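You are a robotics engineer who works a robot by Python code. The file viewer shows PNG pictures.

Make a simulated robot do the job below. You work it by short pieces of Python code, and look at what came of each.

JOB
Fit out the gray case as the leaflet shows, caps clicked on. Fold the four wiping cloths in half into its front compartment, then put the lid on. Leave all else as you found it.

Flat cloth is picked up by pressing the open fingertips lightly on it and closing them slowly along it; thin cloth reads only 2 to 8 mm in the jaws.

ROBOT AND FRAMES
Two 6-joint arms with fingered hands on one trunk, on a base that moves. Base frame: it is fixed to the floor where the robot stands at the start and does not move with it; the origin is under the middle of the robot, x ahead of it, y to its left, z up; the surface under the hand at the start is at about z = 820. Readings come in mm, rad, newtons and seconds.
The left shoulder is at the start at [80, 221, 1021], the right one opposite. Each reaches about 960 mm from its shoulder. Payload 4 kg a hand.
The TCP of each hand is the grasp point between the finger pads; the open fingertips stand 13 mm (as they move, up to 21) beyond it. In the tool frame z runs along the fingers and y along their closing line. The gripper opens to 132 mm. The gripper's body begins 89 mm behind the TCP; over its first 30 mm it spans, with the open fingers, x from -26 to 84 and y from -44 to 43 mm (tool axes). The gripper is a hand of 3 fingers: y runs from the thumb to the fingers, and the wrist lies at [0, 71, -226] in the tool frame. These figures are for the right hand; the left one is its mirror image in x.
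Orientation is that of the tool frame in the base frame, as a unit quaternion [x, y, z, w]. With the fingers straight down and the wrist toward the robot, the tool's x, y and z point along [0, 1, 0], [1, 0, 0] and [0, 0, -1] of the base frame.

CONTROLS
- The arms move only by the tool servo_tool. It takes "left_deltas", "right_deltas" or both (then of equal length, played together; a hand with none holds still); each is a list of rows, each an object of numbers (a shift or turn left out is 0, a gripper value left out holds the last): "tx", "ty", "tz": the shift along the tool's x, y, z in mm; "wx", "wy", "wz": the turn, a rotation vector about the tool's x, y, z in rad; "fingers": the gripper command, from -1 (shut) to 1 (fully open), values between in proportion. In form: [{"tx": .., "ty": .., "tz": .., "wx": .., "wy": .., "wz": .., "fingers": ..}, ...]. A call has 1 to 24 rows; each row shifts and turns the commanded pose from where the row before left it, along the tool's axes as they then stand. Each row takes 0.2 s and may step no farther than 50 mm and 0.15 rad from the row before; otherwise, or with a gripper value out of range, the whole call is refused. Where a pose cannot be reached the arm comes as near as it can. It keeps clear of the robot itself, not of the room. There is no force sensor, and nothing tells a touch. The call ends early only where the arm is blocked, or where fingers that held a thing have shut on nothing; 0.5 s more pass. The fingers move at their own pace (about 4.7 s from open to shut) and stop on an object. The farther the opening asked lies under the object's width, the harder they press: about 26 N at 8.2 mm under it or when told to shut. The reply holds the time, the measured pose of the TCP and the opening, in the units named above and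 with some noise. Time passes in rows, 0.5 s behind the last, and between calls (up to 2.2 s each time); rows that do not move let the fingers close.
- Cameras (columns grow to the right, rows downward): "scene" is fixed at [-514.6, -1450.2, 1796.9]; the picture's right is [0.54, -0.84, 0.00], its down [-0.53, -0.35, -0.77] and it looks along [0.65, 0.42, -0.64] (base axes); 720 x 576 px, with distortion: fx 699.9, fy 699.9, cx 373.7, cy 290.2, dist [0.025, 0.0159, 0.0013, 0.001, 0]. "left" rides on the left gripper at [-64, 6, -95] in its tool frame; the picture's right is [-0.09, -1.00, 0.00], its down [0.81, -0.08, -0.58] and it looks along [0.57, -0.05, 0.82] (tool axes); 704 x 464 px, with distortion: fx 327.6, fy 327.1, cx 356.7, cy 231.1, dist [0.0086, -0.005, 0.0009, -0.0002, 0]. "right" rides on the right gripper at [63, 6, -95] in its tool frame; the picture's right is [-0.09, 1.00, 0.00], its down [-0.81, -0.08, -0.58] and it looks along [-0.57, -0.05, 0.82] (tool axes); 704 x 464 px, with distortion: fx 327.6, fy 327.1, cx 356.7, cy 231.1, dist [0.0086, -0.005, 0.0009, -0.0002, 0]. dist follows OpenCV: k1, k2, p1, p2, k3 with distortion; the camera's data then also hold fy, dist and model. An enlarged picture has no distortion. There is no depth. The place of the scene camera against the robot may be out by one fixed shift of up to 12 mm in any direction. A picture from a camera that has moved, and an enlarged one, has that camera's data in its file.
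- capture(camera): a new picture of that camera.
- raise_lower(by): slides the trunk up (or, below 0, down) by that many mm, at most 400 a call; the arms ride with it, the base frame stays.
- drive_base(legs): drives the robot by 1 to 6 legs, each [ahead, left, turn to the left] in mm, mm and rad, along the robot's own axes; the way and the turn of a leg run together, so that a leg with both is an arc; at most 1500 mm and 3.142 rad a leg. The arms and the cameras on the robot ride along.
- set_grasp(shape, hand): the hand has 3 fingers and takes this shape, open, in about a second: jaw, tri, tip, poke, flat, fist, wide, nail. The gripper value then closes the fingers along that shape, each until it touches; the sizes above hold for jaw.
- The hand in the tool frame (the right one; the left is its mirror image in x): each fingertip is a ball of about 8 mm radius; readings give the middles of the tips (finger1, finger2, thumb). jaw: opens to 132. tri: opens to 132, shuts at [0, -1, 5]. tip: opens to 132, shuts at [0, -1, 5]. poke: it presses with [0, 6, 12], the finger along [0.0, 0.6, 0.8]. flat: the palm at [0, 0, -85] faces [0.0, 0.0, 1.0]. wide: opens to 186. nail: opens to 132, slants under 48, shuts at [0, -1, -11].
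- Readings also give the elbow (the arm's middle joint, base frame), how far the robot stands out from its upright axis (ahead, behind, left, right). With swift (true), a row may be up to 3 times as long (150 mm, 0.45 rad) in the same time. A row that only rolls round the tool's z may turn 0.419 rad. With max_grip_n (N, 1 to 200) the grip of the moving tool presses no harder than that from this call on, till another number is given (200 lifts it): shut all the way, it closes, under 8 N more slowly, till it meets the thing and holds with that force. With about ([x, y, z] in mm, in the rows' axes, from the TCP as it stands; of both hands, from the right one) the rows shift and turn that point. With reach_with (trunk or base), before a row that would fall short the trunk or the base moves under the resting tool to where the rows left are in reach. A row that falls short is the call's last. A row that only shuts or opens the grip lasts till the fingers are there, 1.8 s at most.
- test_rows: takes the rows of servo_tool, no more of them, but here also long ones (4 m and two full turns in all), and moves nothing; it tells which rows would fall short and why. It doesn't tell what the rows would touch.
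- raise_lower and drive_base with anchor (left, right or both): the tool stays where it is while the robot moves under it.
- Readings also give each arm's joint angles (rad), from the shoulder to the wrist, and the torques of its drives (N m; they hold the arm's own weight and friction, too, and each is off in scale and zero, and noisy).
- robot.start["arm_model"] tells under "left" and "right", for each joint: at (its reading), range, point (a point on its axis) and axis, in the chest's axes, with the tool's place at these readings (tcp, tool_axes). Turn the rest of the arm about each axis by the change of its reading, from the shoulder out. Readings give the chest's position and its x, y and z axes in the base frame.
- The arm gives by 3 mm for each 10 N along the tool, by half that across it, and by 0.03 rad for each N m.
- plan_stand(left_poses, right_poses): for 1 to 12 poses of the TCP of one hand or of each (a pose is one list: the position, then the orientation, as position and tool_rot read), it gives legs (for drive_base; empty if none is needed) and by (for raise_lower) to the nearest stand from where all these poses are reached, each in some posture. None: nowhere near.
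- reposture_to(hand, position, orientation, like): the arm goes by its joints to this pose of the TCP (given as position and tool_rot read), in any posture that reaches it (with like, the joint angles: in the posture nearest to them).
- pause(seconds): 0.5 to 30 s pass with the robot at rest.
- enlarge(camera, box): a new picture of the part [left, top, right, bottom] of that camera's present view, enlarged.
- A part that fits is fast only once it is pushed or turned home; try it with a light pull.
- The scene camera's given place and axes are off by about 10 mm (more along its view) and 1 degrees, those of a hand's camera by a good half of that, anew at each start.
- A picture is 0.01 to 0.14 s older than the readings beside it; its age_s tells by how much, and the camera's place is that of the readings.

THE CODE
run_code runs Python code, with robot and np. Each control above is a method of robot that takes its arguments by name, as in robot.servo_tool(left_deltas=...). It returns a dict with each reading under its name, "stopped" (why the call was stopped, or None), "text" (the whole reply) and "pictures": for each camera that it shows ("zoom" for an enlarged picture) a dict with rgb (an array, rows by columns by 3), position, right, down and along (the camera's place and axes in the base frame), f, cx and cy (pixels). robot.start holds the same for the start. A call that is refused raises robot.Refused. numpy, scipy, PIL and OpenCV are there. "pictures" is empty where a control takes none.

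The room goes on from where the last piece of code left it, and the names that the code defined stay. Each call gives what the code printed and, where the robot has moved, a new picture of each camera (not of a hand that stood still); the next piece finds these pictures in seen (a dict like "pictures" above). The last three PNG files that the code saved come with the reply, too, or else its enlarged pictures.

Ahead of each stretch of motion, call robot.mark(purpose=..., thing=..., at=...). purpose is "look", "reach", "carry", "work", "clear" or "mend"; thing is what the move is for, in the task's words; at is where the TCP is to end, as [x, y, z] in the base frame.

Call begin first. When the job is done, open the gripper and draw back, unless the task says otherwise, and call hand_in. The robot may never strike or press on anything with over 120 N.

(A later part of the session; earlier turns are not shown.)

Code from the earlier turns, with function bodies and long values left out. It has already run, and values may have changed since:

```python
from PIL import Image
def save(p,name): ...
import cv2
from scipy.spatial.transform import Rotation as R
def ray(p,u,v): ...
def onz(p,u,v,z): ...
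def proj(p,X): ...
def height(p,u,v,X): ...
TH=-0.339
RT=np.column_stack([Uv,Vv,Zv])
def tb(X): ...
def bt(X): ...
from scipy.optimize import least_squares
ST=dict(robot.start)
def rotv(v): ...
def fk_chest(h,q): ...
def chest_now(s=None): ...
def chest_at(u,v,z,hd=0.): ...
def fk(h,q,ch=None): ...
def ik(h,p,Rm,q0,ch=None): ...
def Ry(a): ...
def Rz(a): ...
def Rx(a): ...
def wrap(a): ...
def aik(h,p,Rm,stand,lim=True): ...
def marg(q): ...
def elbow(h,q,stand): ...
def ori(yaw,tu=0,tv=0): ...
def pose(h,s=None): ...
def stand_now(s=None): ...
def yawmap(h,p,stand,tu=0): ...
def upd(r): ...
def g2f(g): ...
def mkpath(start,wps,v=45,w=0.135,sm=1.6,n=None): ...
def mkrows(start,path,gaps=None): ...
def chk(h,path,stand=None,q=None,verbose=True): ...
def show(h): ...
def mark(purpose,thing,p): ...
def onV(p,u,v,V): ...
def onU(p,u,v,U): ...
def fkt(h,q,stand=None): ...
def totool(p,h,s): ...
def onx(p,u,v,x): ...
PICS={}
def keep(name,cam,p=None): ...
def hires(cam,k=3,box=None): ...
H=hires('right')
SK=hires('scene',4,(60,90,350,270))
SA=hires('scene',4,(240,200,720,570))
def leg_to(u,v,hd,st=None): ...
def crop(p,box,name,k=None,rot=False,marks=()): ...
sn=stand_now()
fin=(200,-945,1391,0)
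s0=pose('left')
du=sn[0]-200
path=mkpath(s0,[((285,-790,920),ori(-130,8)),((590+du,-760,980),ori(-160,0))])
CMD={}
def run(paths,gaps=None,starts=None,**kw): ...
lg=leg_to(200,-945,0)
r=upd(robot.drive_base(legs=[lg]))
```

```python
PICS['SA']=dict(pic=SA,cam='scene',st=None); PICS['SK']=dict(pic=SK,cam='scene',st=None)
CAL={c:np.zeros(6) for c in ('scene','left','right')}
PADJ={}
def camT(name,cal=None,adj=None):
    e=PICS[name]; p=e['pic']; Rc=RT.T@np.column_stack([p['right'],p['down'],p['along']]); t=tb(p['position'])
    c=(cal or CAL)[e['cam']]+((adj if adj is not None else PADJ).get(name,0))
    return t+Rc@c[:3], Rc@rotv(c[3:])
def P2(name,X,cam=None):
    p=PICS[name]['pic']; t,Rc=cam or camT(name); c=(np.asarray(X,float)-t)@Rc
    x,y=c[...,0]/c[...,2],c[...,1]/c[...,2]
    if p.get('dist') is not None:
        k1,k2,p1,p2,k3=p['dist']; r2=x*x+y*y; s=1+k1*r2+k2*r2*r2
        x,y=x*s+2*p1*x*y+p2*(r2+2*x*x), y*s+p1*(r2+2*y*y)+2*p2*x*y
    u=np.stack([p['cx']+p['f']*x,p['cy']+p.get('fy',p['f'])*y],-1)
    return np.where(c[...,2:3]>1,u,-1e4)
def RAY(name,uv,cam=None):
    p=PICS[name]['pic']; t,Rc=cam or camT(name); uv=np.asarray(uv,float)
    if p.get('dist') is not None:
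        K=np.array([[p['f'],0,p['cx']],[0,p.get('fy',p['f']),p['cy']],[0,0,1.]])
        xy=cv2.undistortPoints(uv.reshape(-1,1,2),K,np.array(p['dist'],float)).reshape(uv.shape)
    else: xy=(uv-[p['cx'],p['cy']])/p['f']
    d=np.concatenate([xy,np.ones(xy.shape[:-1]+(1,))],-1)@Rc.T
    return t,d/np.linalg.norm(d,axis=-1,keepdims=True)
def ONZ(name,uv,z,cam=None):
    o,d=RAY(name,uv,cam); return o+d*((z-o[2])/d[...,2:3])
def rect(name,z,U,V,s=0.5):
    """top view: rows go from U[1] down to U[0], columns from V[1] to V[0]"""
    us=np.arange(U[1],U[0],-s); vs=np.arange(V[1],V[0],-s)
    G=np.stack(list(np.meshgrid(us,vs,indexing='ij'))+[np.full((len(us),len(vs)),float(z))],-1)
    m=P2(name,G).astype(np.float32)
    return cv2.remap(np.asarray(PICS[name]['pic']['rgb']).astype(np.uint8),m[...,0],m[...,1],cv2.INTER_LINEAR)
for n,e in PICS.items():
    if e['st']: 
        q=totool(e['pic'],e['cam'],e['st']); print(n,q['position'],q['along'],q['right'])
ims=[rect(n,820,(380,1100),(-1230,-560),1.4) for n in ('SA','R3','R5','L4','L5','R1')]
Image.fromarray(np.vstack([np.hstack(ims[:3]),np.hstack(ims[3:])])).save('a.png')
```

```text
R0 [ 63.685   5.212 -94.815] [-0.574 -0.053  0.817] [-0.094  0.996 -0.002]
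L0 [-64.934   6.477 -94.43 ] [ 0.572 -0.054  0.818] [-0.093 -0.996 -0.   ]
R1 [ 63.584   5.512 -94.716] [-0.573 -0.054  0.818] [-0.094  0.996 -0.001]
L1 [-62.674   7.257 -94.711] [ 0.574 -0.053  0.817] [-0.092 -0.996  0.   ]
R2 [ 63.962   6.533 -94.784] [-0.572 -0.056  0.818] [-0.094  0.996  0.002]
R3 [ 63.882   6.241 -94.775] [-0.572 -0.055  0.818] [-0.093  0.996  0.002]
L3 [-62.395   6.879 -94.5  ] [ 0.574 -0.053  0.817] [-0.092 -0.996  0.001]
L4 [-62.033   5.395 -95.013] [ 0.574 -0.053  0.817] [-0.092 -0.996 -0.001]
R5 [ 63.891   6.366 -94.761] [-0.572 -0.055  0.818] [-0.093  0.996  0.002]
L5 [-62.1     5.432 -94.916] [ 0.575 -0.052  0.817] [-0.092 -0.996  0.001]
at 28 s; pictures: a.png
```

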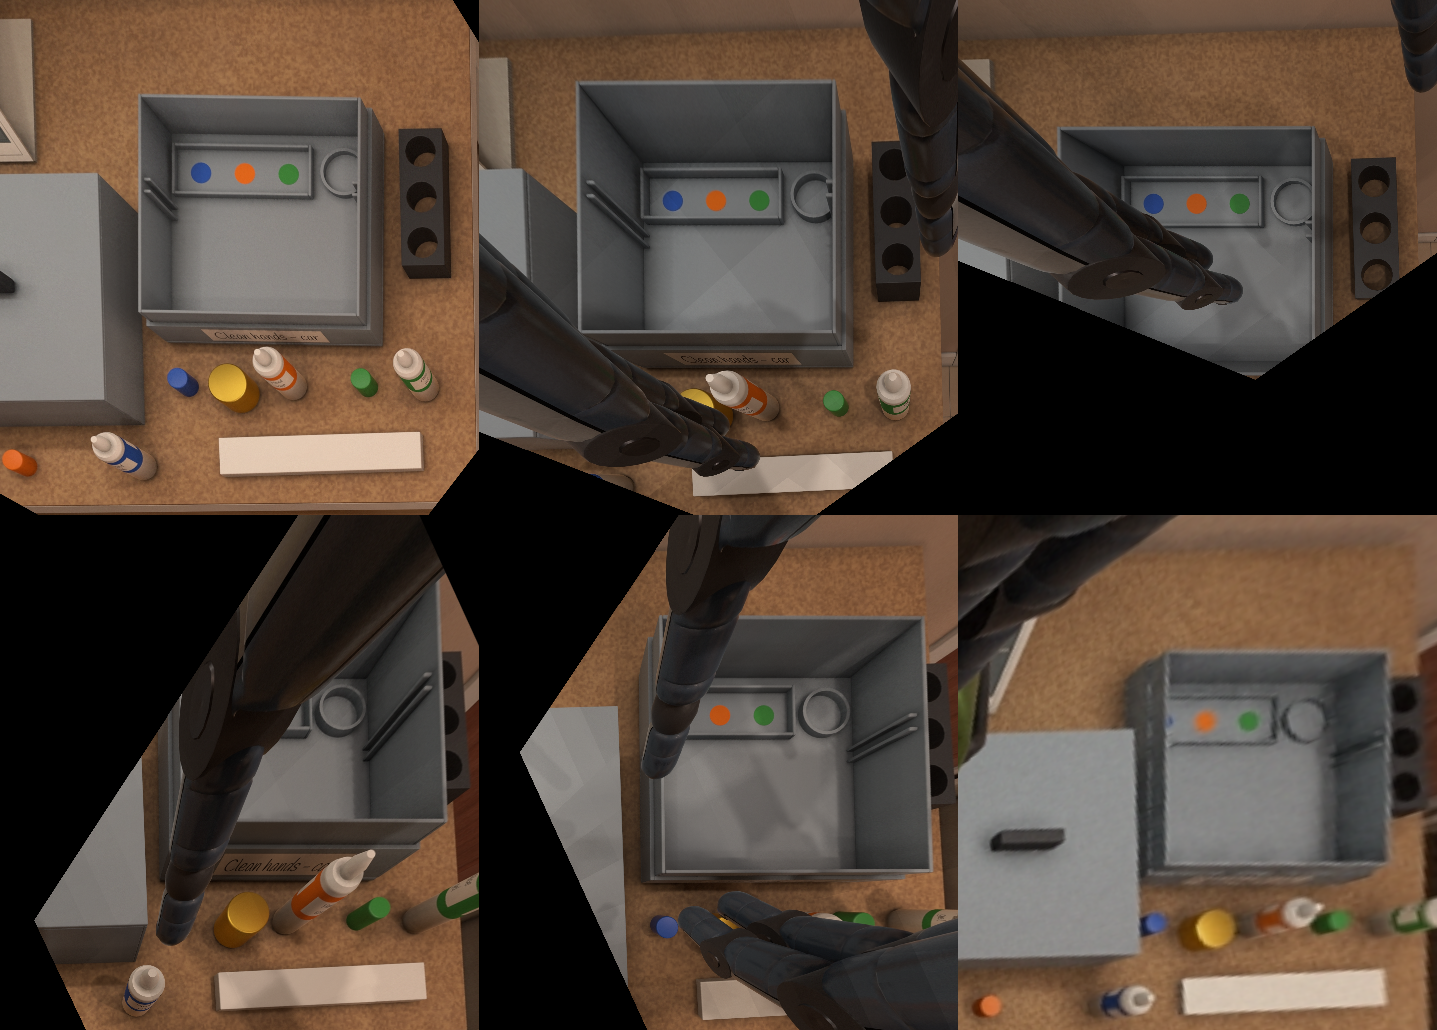

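```python
MB={}
for h in ('left','right'):
    A=[];b=[];Rs=[]
    for n,e in PICS.items():
        if e['cam']==h:
            s=e['st']; Rm=R.from_quat(s[h+'_tool_rot']).as_matrix(); p=e['pic']
            A.append(np.hstack([Rm,np.eye(3)])); b.append(p['position']-s[h+'_position'])
            Rs.append(Rm.T@np.column_stack([p['right'],p['down'],p['along']]))
    A=np.vstack(A+[np.array([[0,0,0,0,0,1.]])*0.5]); b=np.r_[np.concatenate(b),0]
    x=np.linalg.lstsq(A,b,rcond=None)[0]; print(h,x,(A@x-b).round(1))
    MB[h]=dict(m=x[:3],b=x[3:],R=R.from_matrix(Rs).mean().as_matrix())
def tablemask(im):
    hsv=cv2.cvtColor(cv2.GaussianBlur(im,(0,0),1.5),cv2.COLOR_RGB2HSV)
    return ((hsv[...,0]>=8)&(hsv[...,0]<=18)&(hsv[...,1]>105)&(hsv[...,1]<200)&(hsv[...,2]>50))
def band(im):
    g=np.log(im.astype(np.float32).mean(2)+5); return cv2.GaussianBlur(g,(0,0),1.2)-cv2.GaussianBlur(g,(0,0),7)
UR=(385,1085); VR=(-1220,390); SS=0.7; TZ=820.
RC={}
def prep(n):
    im=rect(n,TZ,UR,VR,SS); RC[n]=(band(im),tablemask(im))
def match(a,b,search=30,half=26,step=40,thr=0.6):
    A,ma=RC[a]; B,mb=RC[b]; s=int(search/SS); out=[]
    ea=cv2.erode(ma.astype(np.uint8),np.ones((2*half+9,2*half+9),np.uint8),borderValue=0); eb=cv2.erode(mb.astype(np.uint8),np.ones((2*half+3,2*half+3),np.uint8),borderValue=0)
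    used=np.zeros_like(ea)
    for i in range(half,A.shape[0]-half,8):
        for j in range(half,A.shape[1]-half,8):
            if not ea[i,j] or used[i,j]: continue
            i0,j0=max(0,i-half-s),max(0,j-half-s); W=B[i0:i+half+s+1,j0:j+half+s+1]
            if not eb[max(0,i-s):i+s,max(0,j-s):j+s].any(): continue
            used[max(0,i-step):i+step,max(0,j-step):j+step]=1
            c=cv2.matchTemplate(W,A[i-half:i+half+1,j-half:j+half+1],cv2.TM_CCOEFF_NORMED)
            _,mx,_,(x,y)=cv2.minMaxLoc(c)
            if mx<thr or x in(0,c.shape[1]-1) or y in (0,c.shape[0]-1): continue
            dx=0.5*(c[y,x-1]-c[y,x+1])/(c[y,x-1]-2*mx+c[y,x+1]); dy=0.5*(c[y-1,x]-c[y+1,x])/(c[y-1,x]-2*mx+c[y+1,x])
            i2,j2=i0+y+dy+half,j0+x+dx+half
            if not eb[int(i2),int(j2)]: continue
            Xa=np.array([UR[1]-i*SS,VR[1]-j*SS,TZ]); Xb=np.array([UR[1]-i2*SS,VR[1]-j2*SS,TZ])
            out.append((a,b,P2(a,Xa),P2(b,Xb),mx,Xa,Xb-Xa))
    return out
names=['SA','SK','R2','R3','R5','L4','L5','R0','R1']
for n in names: prep(n)
M=[]
import itertools
for a,b in itertools.combinations(names,2):
    if a[0]=='S' and b[0]=='S': continue
    m=match(a,b,55 if a[0]=='S' else 20); M+=m
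    if m: print(a,b,len(m),np.median([x[6] for x in m],0).round(1),np.std([x[6] for x in m],0).round(1),np.mean([x[4] for x in m]).round(2))
```

```text
left [-63.546   5.997 -94.954   0.584  -1.447  -0.029] [-0.  -0.   0.   0.  -0.  -0.   0.  -0.   0.1 -0.   0.1 -0.1  0.  -0.   0.  -0. ]
right [ 63.47    5.971 -94.717  -0.596   0.153   0.004] [ 0.2 -0.1 -0.1 -0.1  0.   0.   0.1  0.   0.  -0.1  0.   0.  -0.1 -0.1  0.   0. ]
SA R3 32 [-47.7  11.8   0. ] [10.3  5.4  0. ] 0.88
SA R5 57 [-48.7   9.5   0. ] [3.3 5.5 0. ] 0.91
SA L4 10 [-26.2  15.4   0. ] [2.1 2.7 0. ] 0.87
SA L5 20 [-48.1  24.6   0. ] [7.1 7.4 0. ] 0.84
SA R0 4 [-36.    9.2   0. ] [3.  1.5 0. ] 0.83
SA R1 35 [-51.7   7.7   0. ] [6.4 2.9 0. ] 0.71
SK R2 1 [-51.6  -2.6   0. ] [0. 0. 0.] 0.91
SK R1 1 [-51.6  -2.1   0. ] [0. 0. 0.] 0.86
R3 R5 21 [-0.4 -2.4  0. ] [0.5 1.1 0. ] 0.93
R3 L4 5 [1.1 5.7 0. ] [1.  1.7 0. ] 0.83
R3 L5 4 [-4.1 10.5  0. ] [0.9 0.4 0. ] 0.92
R3 R0 2 [-4.4  0.7  0. ] [0.  0.8 0. ] 0.62
R3 R1 9 [-4.4 -1.1  0. ] [0.8 1.8 0. ] 0.68
R5 L5 15 [-2.7 11.7  0. ] [1.  0.7 0. ] 0.94
R5 R1 28 [-3.9  1.   0. ] [0.3 1.7 0. ] 0.68
L4 L5 3 [-4.1 -3.8  0. ] [0.8 0.2 0. ] 0.9
L4 R0 4 [-5.1 -4.4  0. ] [0.4 0.6 0. ] 0.72
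L4 R1 8 [-5.7 -7.5  0. ] [1.4 2.  0. ] 0.71
L5 R1 9 [-2.2 -8.5  0. ] [2.3 4.1 0. ] 0.65
R0 R1 14 [-0.1 -3.6  0. ] [0.3 0.5 0. ] 0.84
at 28 s; pictures: none, as the robot has not moved
```

```python
def toolT(name):
    e=PICS[name]; p=e['pic']; h=e['cam']; Rc=RT.T@np.column_stack([p['right'],p['down'],p['along']]); t=tb(p['position'])
    Rm=Rc@MB[h]['R'].T; return t-Rm@MB[h]['m'],Rm
def ballpts(name,C,r=8,n=48):
    t,Rc=camT(name); d=C-t; D=np.linalg.norm(d); d/=D
    a=np.cross(d,[0.3,0.2,0.9]); a/=np.linalg.norm(a); b=np.cross(d,a); th=np.linspace(0,2*np.pi,n,endpoint=False)
    return P2(name,C-d*r*r/D+(np.outer(np.cos(th),a)+np.outer(np.sin(th),b))*r*np.sqrt(1-r*r/D/D))
def tile(name,c,half=130,k=2,pts=(),gain=1.):
    im=np.asarray(PICS[name]['pic']['rgb']).astype(np.float32)*gain
    x0,y0=int(round(c[0]))-half,int(round(c[1]))-half
    M_=np.array([[k,0,-k*x0+(k-1)/2],[0,k,-k*y0+(k-1)/2]],float)
    o=np.clip(cv2.warpAffine(im,M_,(int(2*half*k),int(2*half*k)),flags=cv2.INTER_CUBIC),0,255).astype(np.uint8)
    for p in pts:
        q=M_@np.r_[p,1]; cv2.circle(o,(int(round(q[0]*8)),int(round(q[1]*8))),8,(255,0,0),-1,cv2.LINE_AA,3)
    cv2.putText(o,'%s %d,%d'%(name,x0,y0),(3,14),cv2.FONT_HERSHEY_SIMPLEX,0.45,(255,255,0),1)
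    return o
rows=[]
for n in ('R5','L5'):
    e=PICS[n]; p,Rm=toolT(n); row=[]
    for t in e['st'][e['cam']+'_fingertips']:
        C=p+Rm@np.array(t); row.append(tile(n,P2(n,C),120,2,ballpts(n,C),1.8))
    rows.append(np.hstack(row))
Image.fromarray(np.vstack(rows)).save('a.png')
```

```text
at 28 s; pictures: a.png
```

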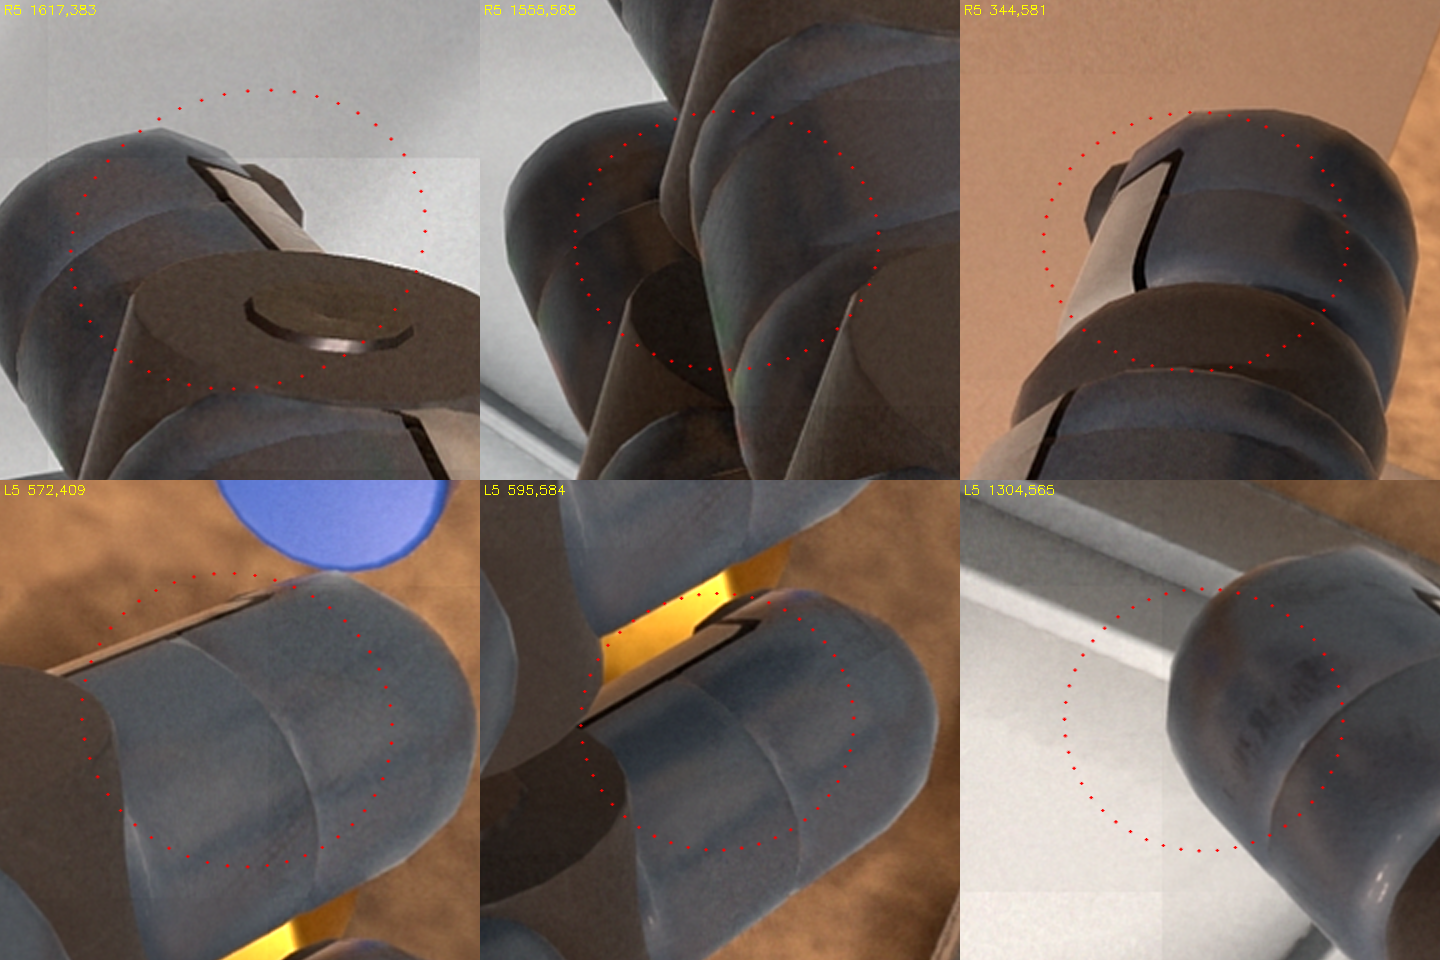

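```python
TIPS=[]
def addtip(n,i,org,off,pts,k=2):
    TIPS.append((n,i,(np.array(pts,float)-off-(k-1)/2)/k+org))
addtip('R5',0,(1617,383),(0,0),[(160,128),(110,138),(60,157),(20,187),(0,212)])
addtip('R5',1,(1555,568),(480,0),[(665,103),(600,113),(550,140),(515,180),(505,215),(511,255)])
addtip('R5',2,(344,581),(960,0),[(1200,112),(1275,110),(1340,128),(1390,168),(1414,215),(1418,255)])
addtip('L5',0,(572,409),(0,480),[(335,571),(385,588),(440,630),(468,680),(476,730),(462,785),(425,835)])
addtip('L5',1,(595,584),(480,480),[(790,589),(845,600),(895,635),(927,680),(938,720),(928,770),(895,815)])
addtip('L5',2,(1304,565),(960,480),[(1360,547),(1300,555),(1240,582),(1195,628),(1171,680),(1168,730),(1188,780)])
PTS={}   # name -> list of (pic,uv)
def tri(obs,cams=None):
    A=np.zeros((3,3)); b=np.zeros(3); rs=[]
    for n,uv in obs:
        o,d=RAY(n,uv,cams[n] if cams else None); Pm=np.eye(3)-np.outer(d,d); w=0.15 if n[0]=='S' else 1; A+=w*Pm; b+=w*Pm@o; rs.append((Pm,o))
    X=np.linalg.solve(A,b); return X,[Pm@(X-o) for Pm,o in rs]
def BA(M,verbose=True,wt=1.0):
    global CAL,PADJ,TZ,TPL
    pn=sorted({x[0] for x in M}|{x[1] for x in M}|{n for o in PTS.values() for n,_ in o}); pn=[n for n in pn if n[0]!='S']
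    grp={}
    for x in M: grp.setdefault((x[0],x[1]),[]).append(x)
    grp={k:(np.array([x[2] for x in v]),np.array([x[3] for x in v])) for k,v in grp.items()}
    def unpack(x):
        cal={c:x[6*i:6*i+6]*[1,1,1,.001,.001,.001] for i,c in enumerate(('scene','left','right'))}
        adj={n:x[21+6*i:27+6*i]*[1,1,1,.001,.001,.001] for i,n in enumerate(pn)}
        return cal,adj
    def f(x,parts=False):
        cal,adj=unpack(x); z=820+x[18]; cams={n:camT(n,cal,adj) for n in pn+['SA','SK']}
        r1=[]
        for (a,b),(ua,ub) in grp.items():
            s=(0.8 if a[0]=='S' or b in('R0','R1') or a in('R0','R1') else 0.3)*max(1,np.sqrt(len(ua)/8))
            r1.append(((ONZ(a,ua,z,cams[a])-ONZ(b,ub,z,cams[b]))[:,:2]/s).ravel())
        for k,o in PTS.items():
            r1.append(np.concatenate([e/(1. if n[0]=='S' else .3) for e,(n,_) in zip(tri(o,cams)[1],o)]))
        r2=[]
        for n,i,uv in TIPS:
            p,Rm=toolT(n); e=PICS[n]; C=p+Rm@np.array(e['st'][e['cam']+'_fingertips'][i]); o,d=RAY(n,uv,camT(n,cal,{}))
            r2.append((np.linalg.norm(np.cross(d,C-o),axis=1)-(x[20] if i==2 else x[19]))/0.8*wt)
        r3=np.r_[x[0:3]/15,x[3:6]/18,x[6:9]/5,x[9:12]/10,x[12:15]/5,x[15:18]/10,x[18]/5,(x[19]-8.4)/.5,(x[20]-9.4)/.5,(x[21:].reshape(-1,6)/[.6,.6,.6,1.2,1.2,1.2]).ravel()]
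        if parts: return np.concatenate(r1),np.concatenate(r2),r3
        return np.concatenate(r1+r2+[r3])
    x0=np.zeros(21+6*len(pn)); x0[19]=8.4; x0[20]=9.4
    for i,c in enumerate(('scene','left','right')): x0[6*i:6*i+6]=CAL[c]/[1,1,1,.001,.001,.001]
    s=least_squares(f,x0,loss='soft_l1',f_scale=2.)
    CAL,PADJ=unpack(s.x); zt=820+s.x[18]
    if verbose:
        sd=np.sqrt(np.diag(np.linalg.inv(s.jac.T@s.jac)))
        for i,c in enumerate(('scene','left','right')): print(c,s.x[6*i:6*i+6].round(1),'+-',sd[6*i:6*i+6].round(1))
        print('table',zt.round(2),sd[18].round(2),'radii',s.x[19:21]); a,b,c=f(s.x,True); print('rms',np.median(np.abs(a)),np.sqrt((b**2).mean()))
        for i,n in enumerate(pn): print(n,s.x[21+6*i:27+6*i].round(1))
    return zt
zt=BA(M)
TZ=zt
for n in names: prep(n)
M=[]
for a,b in itertools.combinations(names,2):
    if a[0]=='S' and b[0]=='S': continue
    m=match(a,b,6,half=18,step=28,thr=0.68); M+=m
    if m: print(a,b,len(m),np.median([x[6] for x in m],0).round(1),np.std([x[6] for x in m],0).round(1),np.mean([x[4] for x in m]).round(2))
zt=BA(M)
```

```text
scene [ -0.2  -6.6   2.4 -12.4 -24.3   5.6] +- [1.4 1.5 1.5 0.9 0.9 0.7]
left [ -6.7  -1.4   3.4 -11.2   5.2  13.1] +- [0.4 0.4 0.8 1.1 1.5 1.2]
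right [-0.1  0.6 -7.7  3.2  2.8  4.4] +- [0.4 0.4 0.7 0.7 1.  1. ]
table 821.04 0.75 radii [8.018 8.99 ]
rms 0.08856977122955617 0.4163907572325705
L4 [-0.1 -0.5 -0.1  0.6 -0.2  0.5]
L5 [ 0.2 -0.9 -0.3 -0.1  0.5 -0.4]
R0 [-0.   0.4  0.1  0.6  0.3 -0.2]
R1 [ 0.3  0.3  0.1 -0.1 -0.9 -1.3]
R2 [ 0.1 -0.  -0.   0.   0.2 -0. ]
R3 [-0.2 -0.2 -0.1 -0.2  0.2  0.9]
R5 [-0.3  0.1 -0.2 -0.6  0.   0.7]
SA R3 95 [ 0. -0.  0.] [0.3 0.2 0. ] 0.93
SA R5 130 [0.3 0.1 0. ] [0.1 0.1 0. ] 0.95
SA L4 22 [ 0.1 -0.   0. ] [0.3 0.3 0. ] 0.92
SA L5 46 [0.2 0.  0. ] [0.1 0.1 0. ] 0.95
SA R0 16 [0.1 0.2 0. ] [0.1 0.4 0. ] 0.85
SA R1 77 [0.1 0.  0. ] [0.3 0.4 0. ] 0.77
SK R2 101 [0.8 0.5 0. ] [0.3 0.1 0. ] 0.91
SK R1 8 [-0.1  0.4  0. ] [0.1 0.1 0. ] 0.88
R2 R1 1 [-1.8  0.5  0. ] [0. 0. 0.] 0.83
R3 R5 57 [0.2 0.1 0. ] [0.1 0.1 0. ] 0.95
R3 L4 11 [-0.1  0.1  0. ] [0.1 0.1 0. ] 0.92
R3 L5 15 [0.1 0.1 0. ] [0.2 0.1 0. ] 0.94
R3 R0 1 [ 0.  -0.2  0. ] [0. 0. 0.] 0.71
R3 R1 13 [ 0.4 -0.2  0. ] [0.4 0.6 0. ] 0.74
R5 L5 32 [-0.1  0.1  0. ] [0.  0.1 0. ] 0.97
R5 R1 32 [ 0.2 -0.2  0. ] [0.3 0.4 0. ] 0.74
L4 L5 8 [ 0. -0.  0.] [0.1 0.1 0. ] 0.93
L4 R0 8 [-0. -0.  0.] [0.2 0.5 0. ] 0.76
L4 R1 17 [0.  0.1 0. ] [0.9 0.7 0. ] 0.74
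L5 R1 17 [ 0.  -0.1  0. ] [1.1 0.6 0. ] 0.74
R0 R1 36 [-0.  -0.2  0. ] [0.2 0.3 0. ] 0.84
scene [ -0.   -7.3   2.  -12.8 -24.4   6. ] +- [1.2 1.1 1.2 0.6 0.7 0.6]
left [ -6.8  -1.4   3.2 -11.3   5.1  13.4] +- [0.3 0.3 0.8 1.  1.2 1.1]
right [ 0.1  0.6 -7.8  3.2  2.7  4.9] +- [0.4 0.4 0.6 0.7 0.9 0.9]
table 821.16 0.74 radii [7.934 9.005]
rms 0.04554279303918045 0.42097771474188744
L4 [-0.1 -0.6 -0.2  0.5 -0.2  0.4]
L5 [ 0.2 -0.9 -0.2 -0.   0.4 -0.2]
R0 [-0.   0.3  0.1  0.5  0.3 -0.5]
R1 [ 0.5  0.5  0.1 -0.  -1.1 -1.5]
R2 [ 0.2 -0.2  0.  -0.2  0.5  0.6]
R3 [-0.3 -0.1 -0.1 -0.1  0.3  0.8]
R5 [-0.3  0.1 -0.3 -0.3 -0.1  0.7]
at 28 s; pictures: none, as the robot has not moved
```

```python
def dot(name,col,X,z=824,half=20):
    s=0.2; im=rect(name,z,(X[0]-half,X[0]+half),(X[1]-half,X[1]+half),s)
    hsv=cv2.cvtColor(cv2.GaussianBlur(im,(0,0),1),cv2.COLOR_RGB2HSV); m=(hsv[...,1]>100).astype(np.uint8)
    n,l,st,c=cv2.connectedComponentsWithStats(m); i=1+np.argmax(st[1:,4])
    P=np.array([X[0]+half-c[i][1]*s,X[1]+half-c[i][0]*s,z]); return P2(name,P),2*np.sqrt(st[i,4]/np.pi)*s
for col,X,ns in [('b',(812,-832),['SA','R3','R5']),('o',(812,-893),['SA','R3','R5','L5']),('g',(812,-953),['SA','R3','R5','L5'])]:
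    o=[(n,dot(n,col,X)[0]) for n in ns]; PTS['dot'+col]=o; X,e=tri(o); print(col,X.round(2),np.array(e).round(2).tolist(),[round(dot(n,col,X,X[2])[1],1) for n in ns])
def top(name,z,U,V,s,gain=1.,grid=10,marks=()):
    im=np.clip(rect(name,z,U,V,s).astype(np.float32)*gain,0,255).astype(np.uint8)
    for u in range(int(np.ceil(U[0]/grid))*grid,int(U[1]),grid):
        i=int(round((U[1]-u)/s)); cv2.line(im,(0,i),(8,i),(255,255,0),1)
        if u%(2*grid)==0: cv2.putText(im,str(u),(10,i+4),cv2.FONT_HERSHEY_SIMPLEX,0.35,(255,255,0),1)
        for v in range(int(np.ceil(V[0]/grid))*grid,int(V[1]),grid):
            j=int(round((V[1]-v)/s))
            if i<im.shape[0] and j<im.shape[1]: im[max(0,i-1):i+1,max(0,j-1):j+1]=(255,255,0)
    for v in range(int(np.ceil(V[0]/grid))*grid,int(V[1]),grid):
        j=int(round((V[1]-v)/s)); cv2.line(im,(j,0),(j,8),(255,255,0),1)
        if v%(2*grid)==0: cv2.putText(im,str(v),(j-18,20),cv2.FONT_HERSHEY_SIMPLEX,0.35,(255,255,0),1)
    for m in marks: cv2.circle(im,(int((V[1]-m[1])/s*8),int((U[1]-m[0])/s*8)),8,(255,0,0),-1,cv2.LINE_AA,3)
    return im
def out(ims,name='a.png',cols=1):
    h=max(i.shape[0] for i in ims); w=max(i.shape[1] for i in ims)
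    ims=[np.pad(i,((0,h-i.shape[0]+3),(0,w-i.shape[1]+3),(0,0))) for i in ims]
    while len(ims)%cols: ims.append(np.zeros_like(ims[0]))
    Image.fromarray(np.vstack([np.hstack(ims[i:i+cols]) for i in range(0,len(ims),cols)])).save(name)
out([top(n,830,(755,875),(-1085,-775),0.25,1.6) for n in ('R5','R3')],'a.png')
out([top(n,830,(755,875),(-1085,-775),0.25,1.6) for n in ('L5','SA')],'b.png')
out([top(n,847,(660,880),(-1190,-1070),0.25,2.2) for n in ('R5','R3','SA')],'c.png',3)
```

```text
b [ 809.67 -837.28  828.33] [[-0.03, -0.07, -0.08], [-0.0, 0.02, 0.02], [0.01, -0.01, -0.01]] [np.float64(27.5), np.float64(27.8), np.float64(27.9)]
o [ 809.74 -897.    828.06] [[-0.05, 0.03, -0.02], [-0.07, 0.08, -0.03], [0.09, -0.04, 0.01], [-0.01, -0.04, 0.02]] [np.float64(28.6), np.float64(28.7), np.float64(28.4), np.float64(28.6)]
g [ 809.59 -957.02  827.97] [[-0.07, 0.01, -0.05], [-0.08, 0.08, -0.05], [0.11, -0.03, 0.04], [-0.02, -0.05, 0.02]] [np.float64(27.1), np.float64(27.1), np.float64(27.4), np.float64(27.3)]
at 28 s; pictures: a.png, b.png, c.png
```

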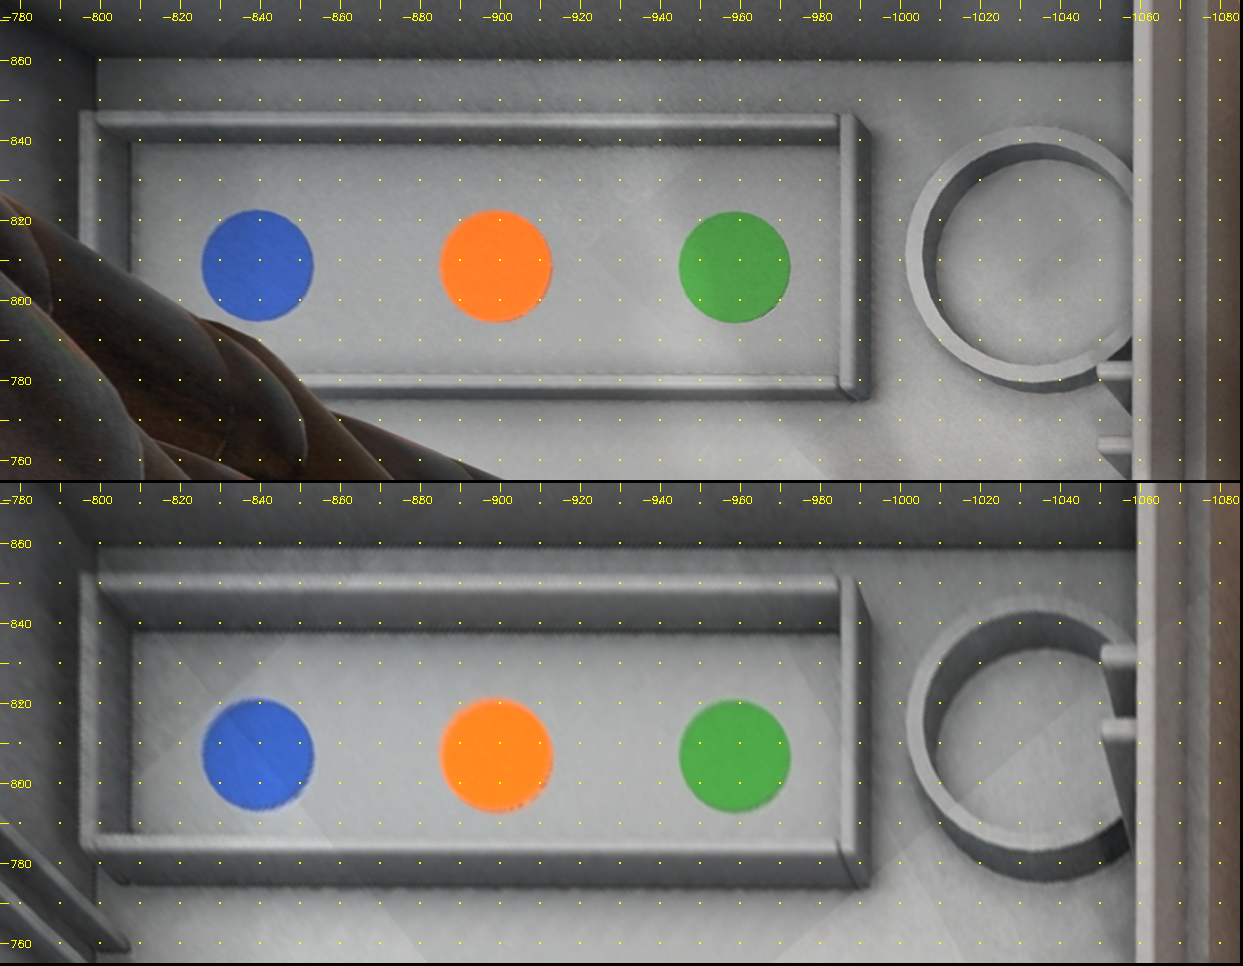

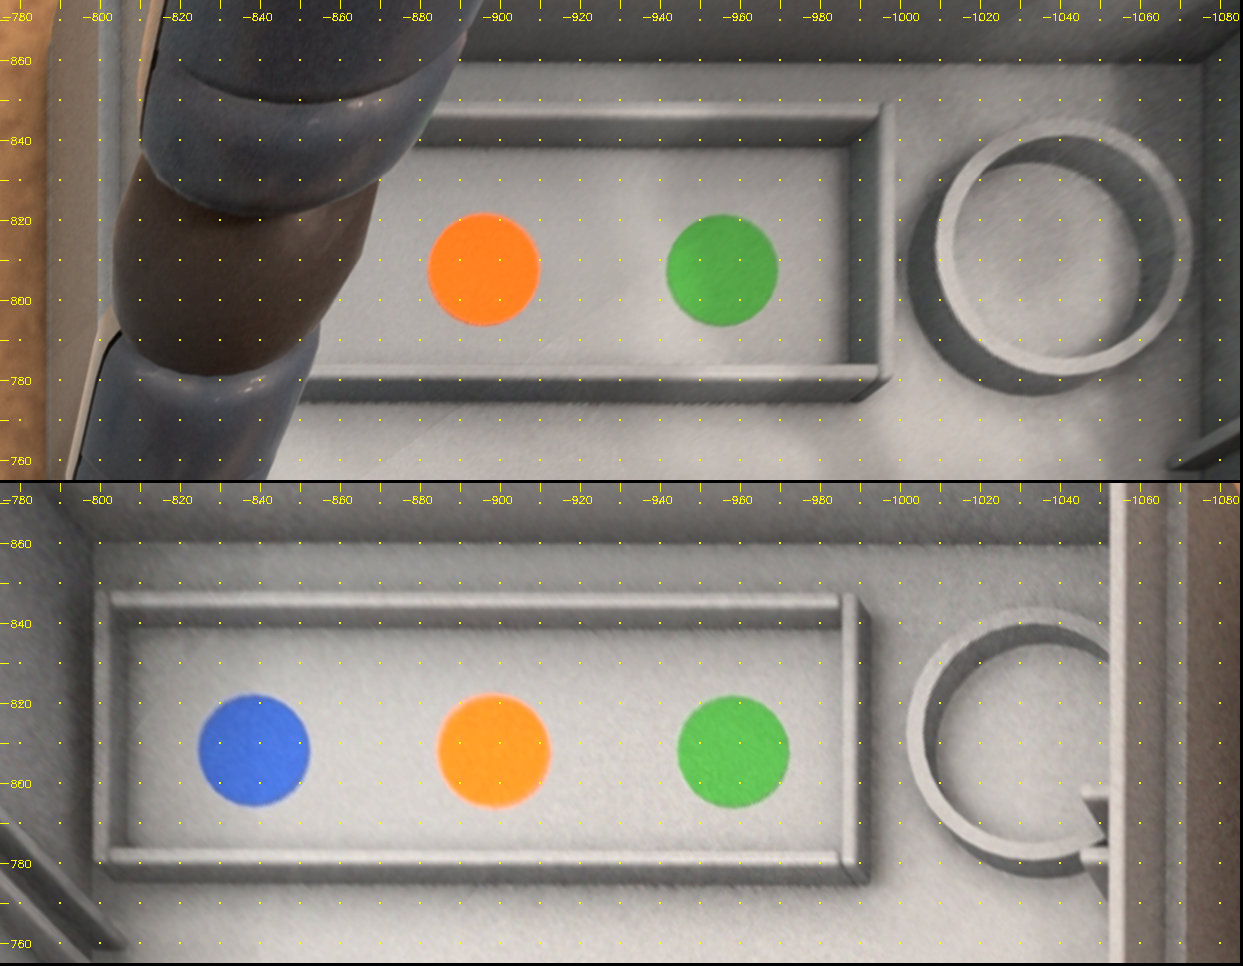

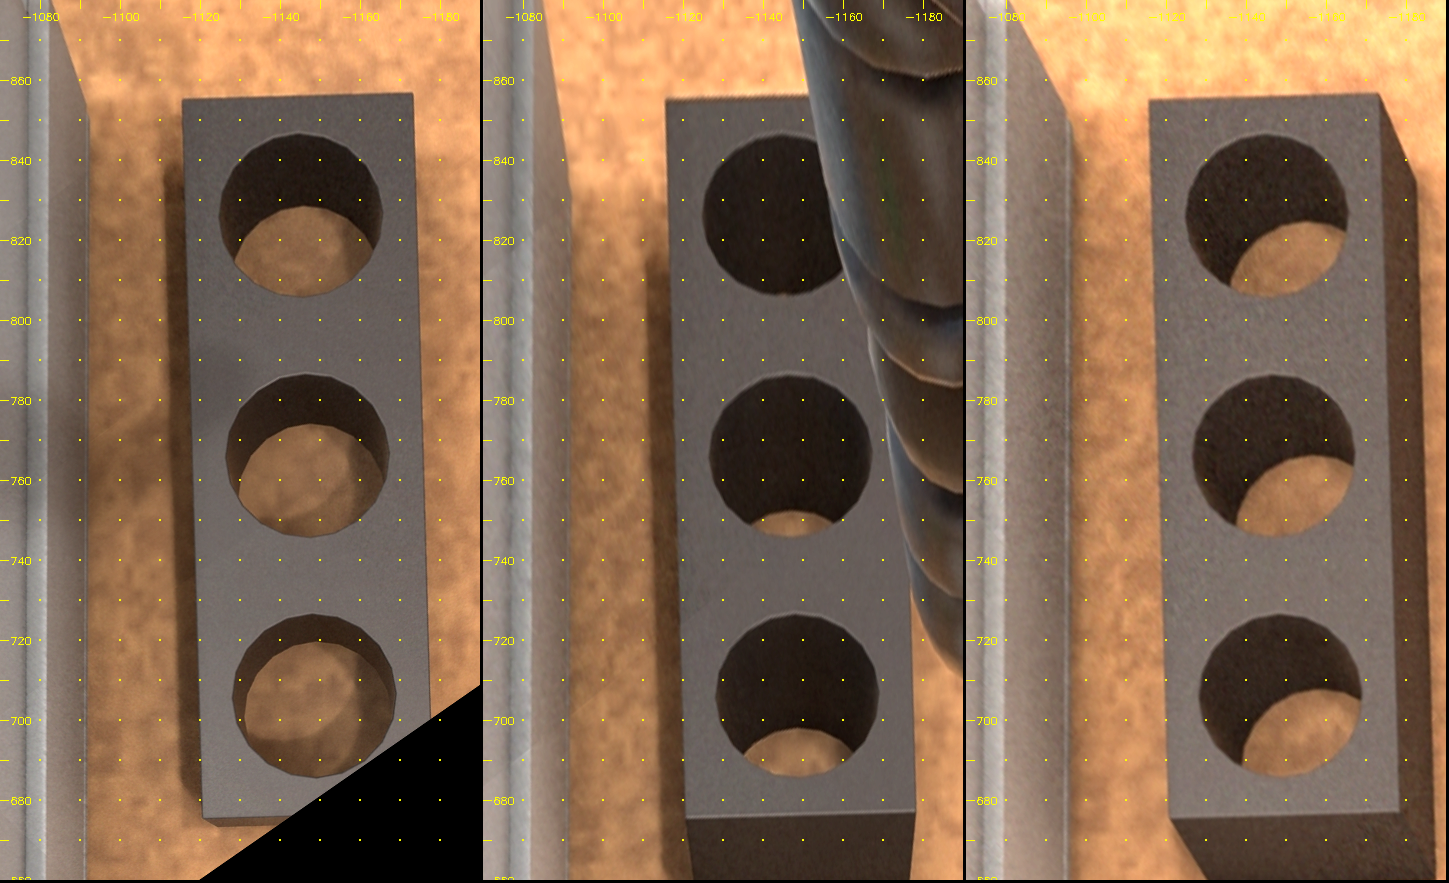

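```python
out([top(n,835.3,(770,850),(-1075,-795),0.2,1.6) for n in ('R5','L5','SA')],'a.png')
out([top(n,881,(565,880),(-1095,-780),0.45,1.6,20) for n in ('R5','R3','L5','SA')],'b.png',2)
ims=[top(n,873,(735,785),(-835,-785),0.15,1.8,5) for n in ('R3','SA')]+[top(n,873,(735,785),(-1090,-1040),0.15,1.8,5) for n in ('R5','L5','L4','R3')]
out(ims,'c.png',3)
```

```text
at 28 s; pictures: a.png, b.png, c.png
```

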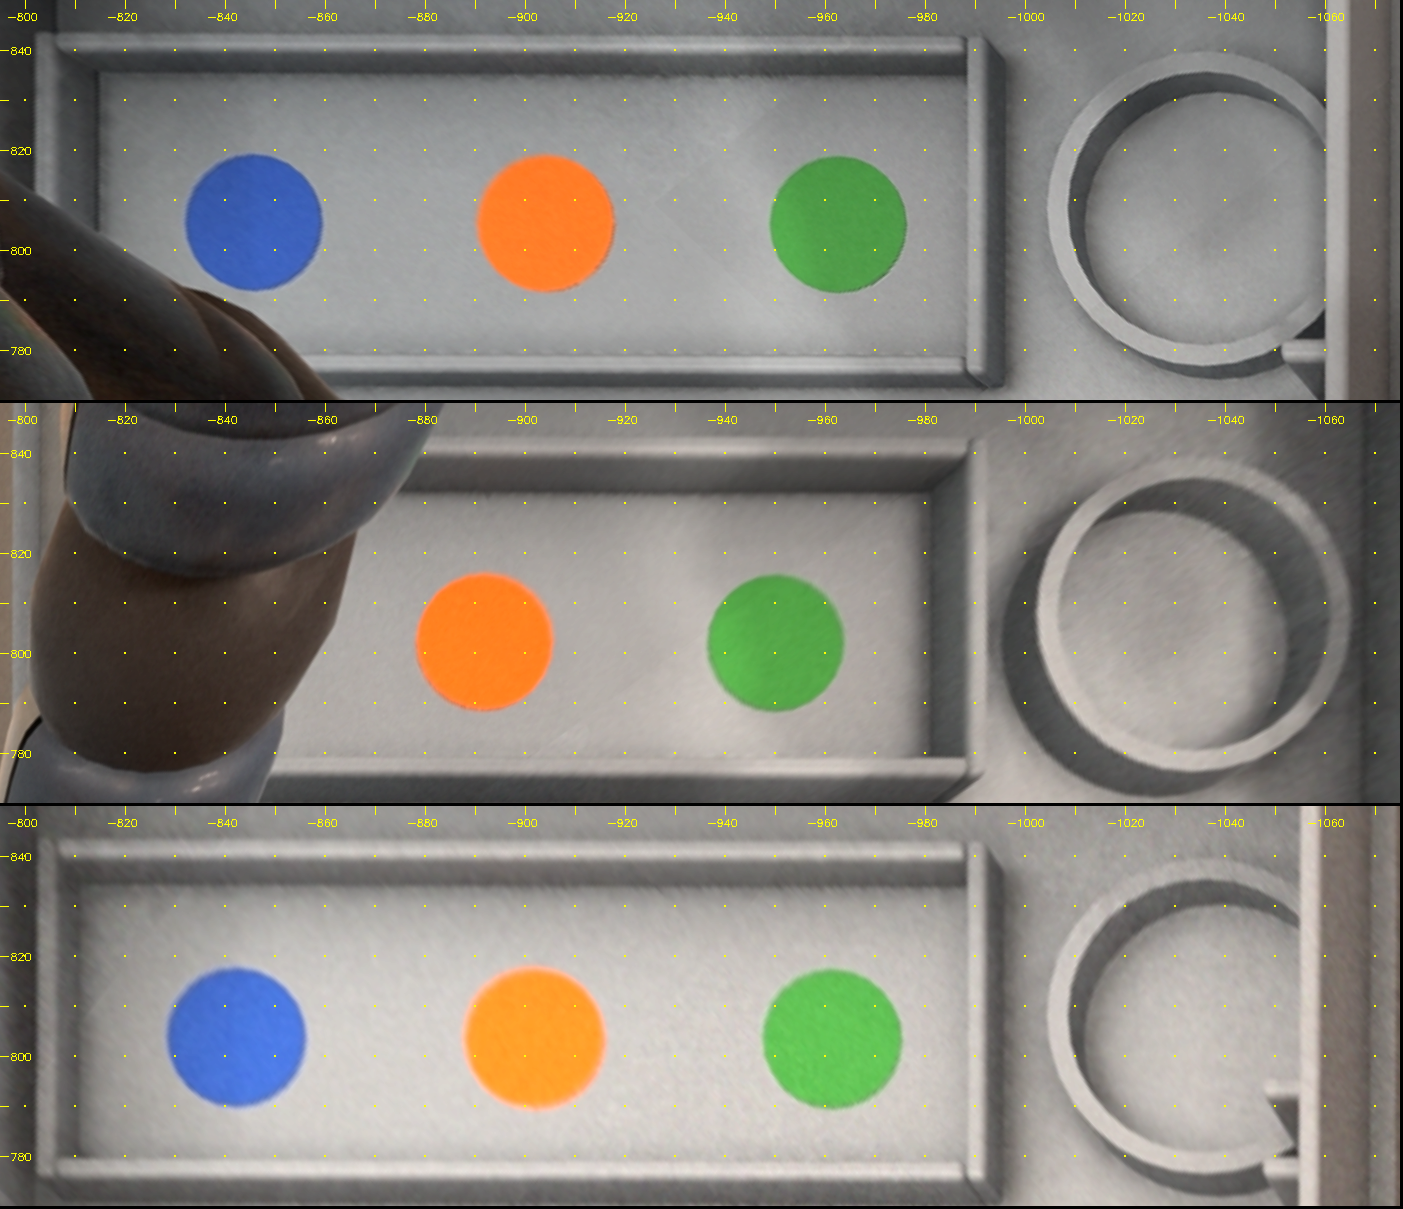

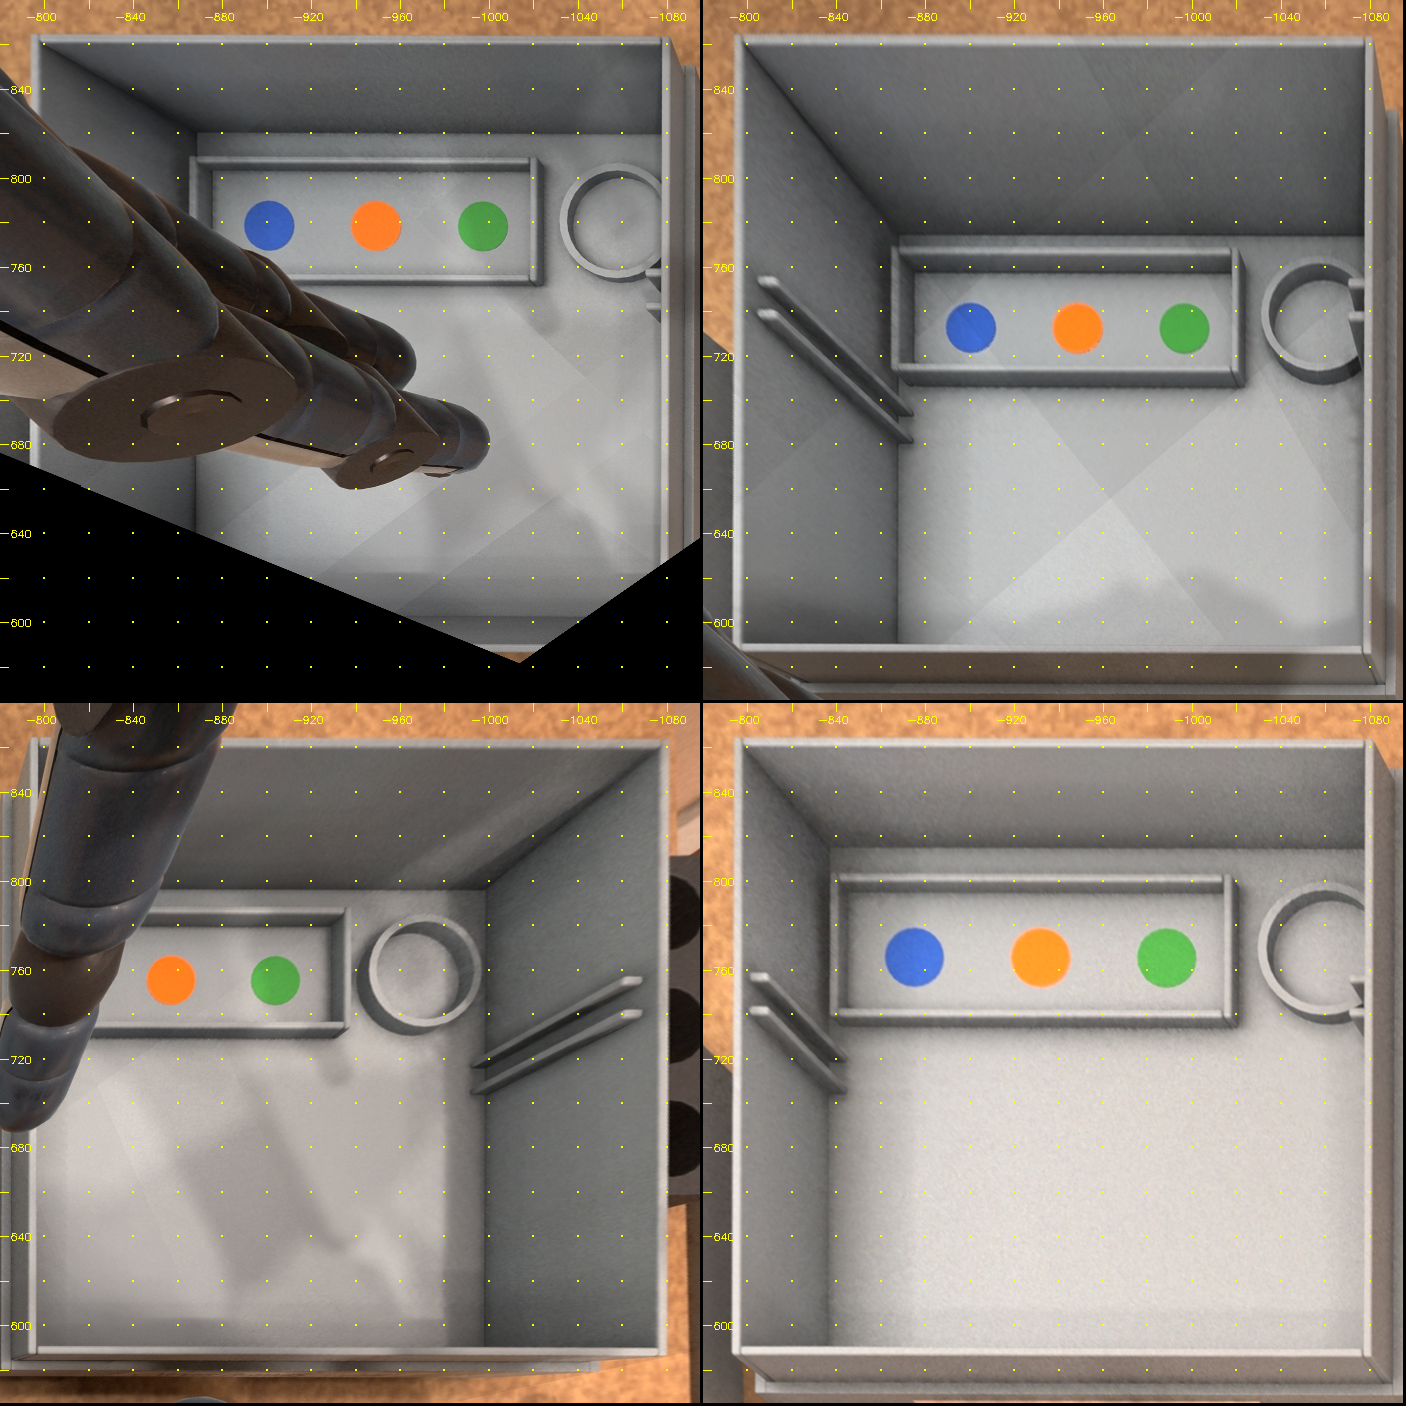

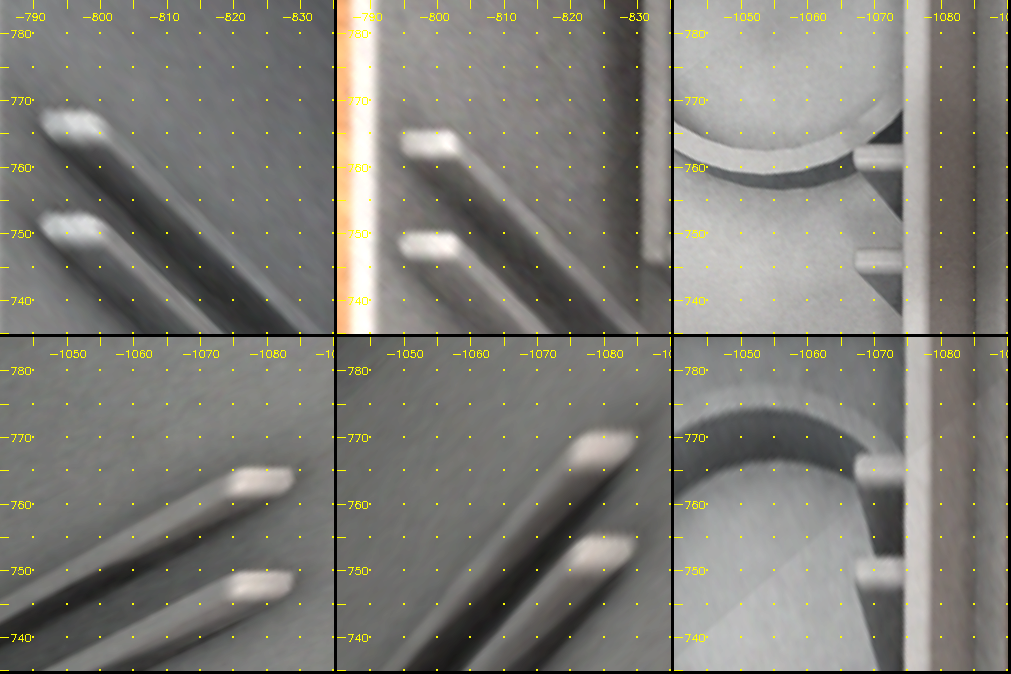

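```python
def tri2(z,**k):
    o=[(n,P2(n,[v[0],v[1],z])) for n,v in k.items()]; X,e=tri(o); print(X.round(2),np.abs(e).max().round(2)); return X
print('left ribs'); tri2(873,R3=(766.3,-795.8),SA=(763.6,-799)); tri2(873,R3=(750.9,-795.6),SA=(748.3,-798.8))
print('right ribs'); tri2(873,L5=(763.4,-1079),L4=(768.3,-1079.6),R5=(761.5,-1071.3),R3=(765.3,-1071.5)); tri2(873,L5=(747.9,-1079),L4=(752.8,-1079.5),R5=(746,-1071.3),R3=(749.8,-1071.5))
print('ring'); tri2(835.3,R5=(808.3,-1035.8),L5=(807.7,-1033.7),SA=(807.9,-1035.7))
out([top(n,831,(385,475),(-1160,-845),0.25,1.2) for n in ('R3','L4','SA')],'a.png')
ims=[]
for n,X in [('L4',(422,-750,865)),('R3',(530,-1145,865)),('R3',(530,-960,865)),('L4',(530,-960,865)),('SA',(530,-1145,865)),('SA',(422,-750,865))]:
    ims.append(tile(n,P2(n,X),225,1,gain=1.3))
out(ims,'b.png',3)
```

```text
left ribs
[ 760.58 -801.79  876.7 ] 0.12
[ 745.34 -801.68  876.76] 0.07
right ribs
[  759.9  -1072.68   876.53] 0.16
[  744.68 -1072.66   876.51] 0.16
ring
[  808.91 -1035.27   834.19] 0.12
at 28 s; pictures: a.png, b.png
```

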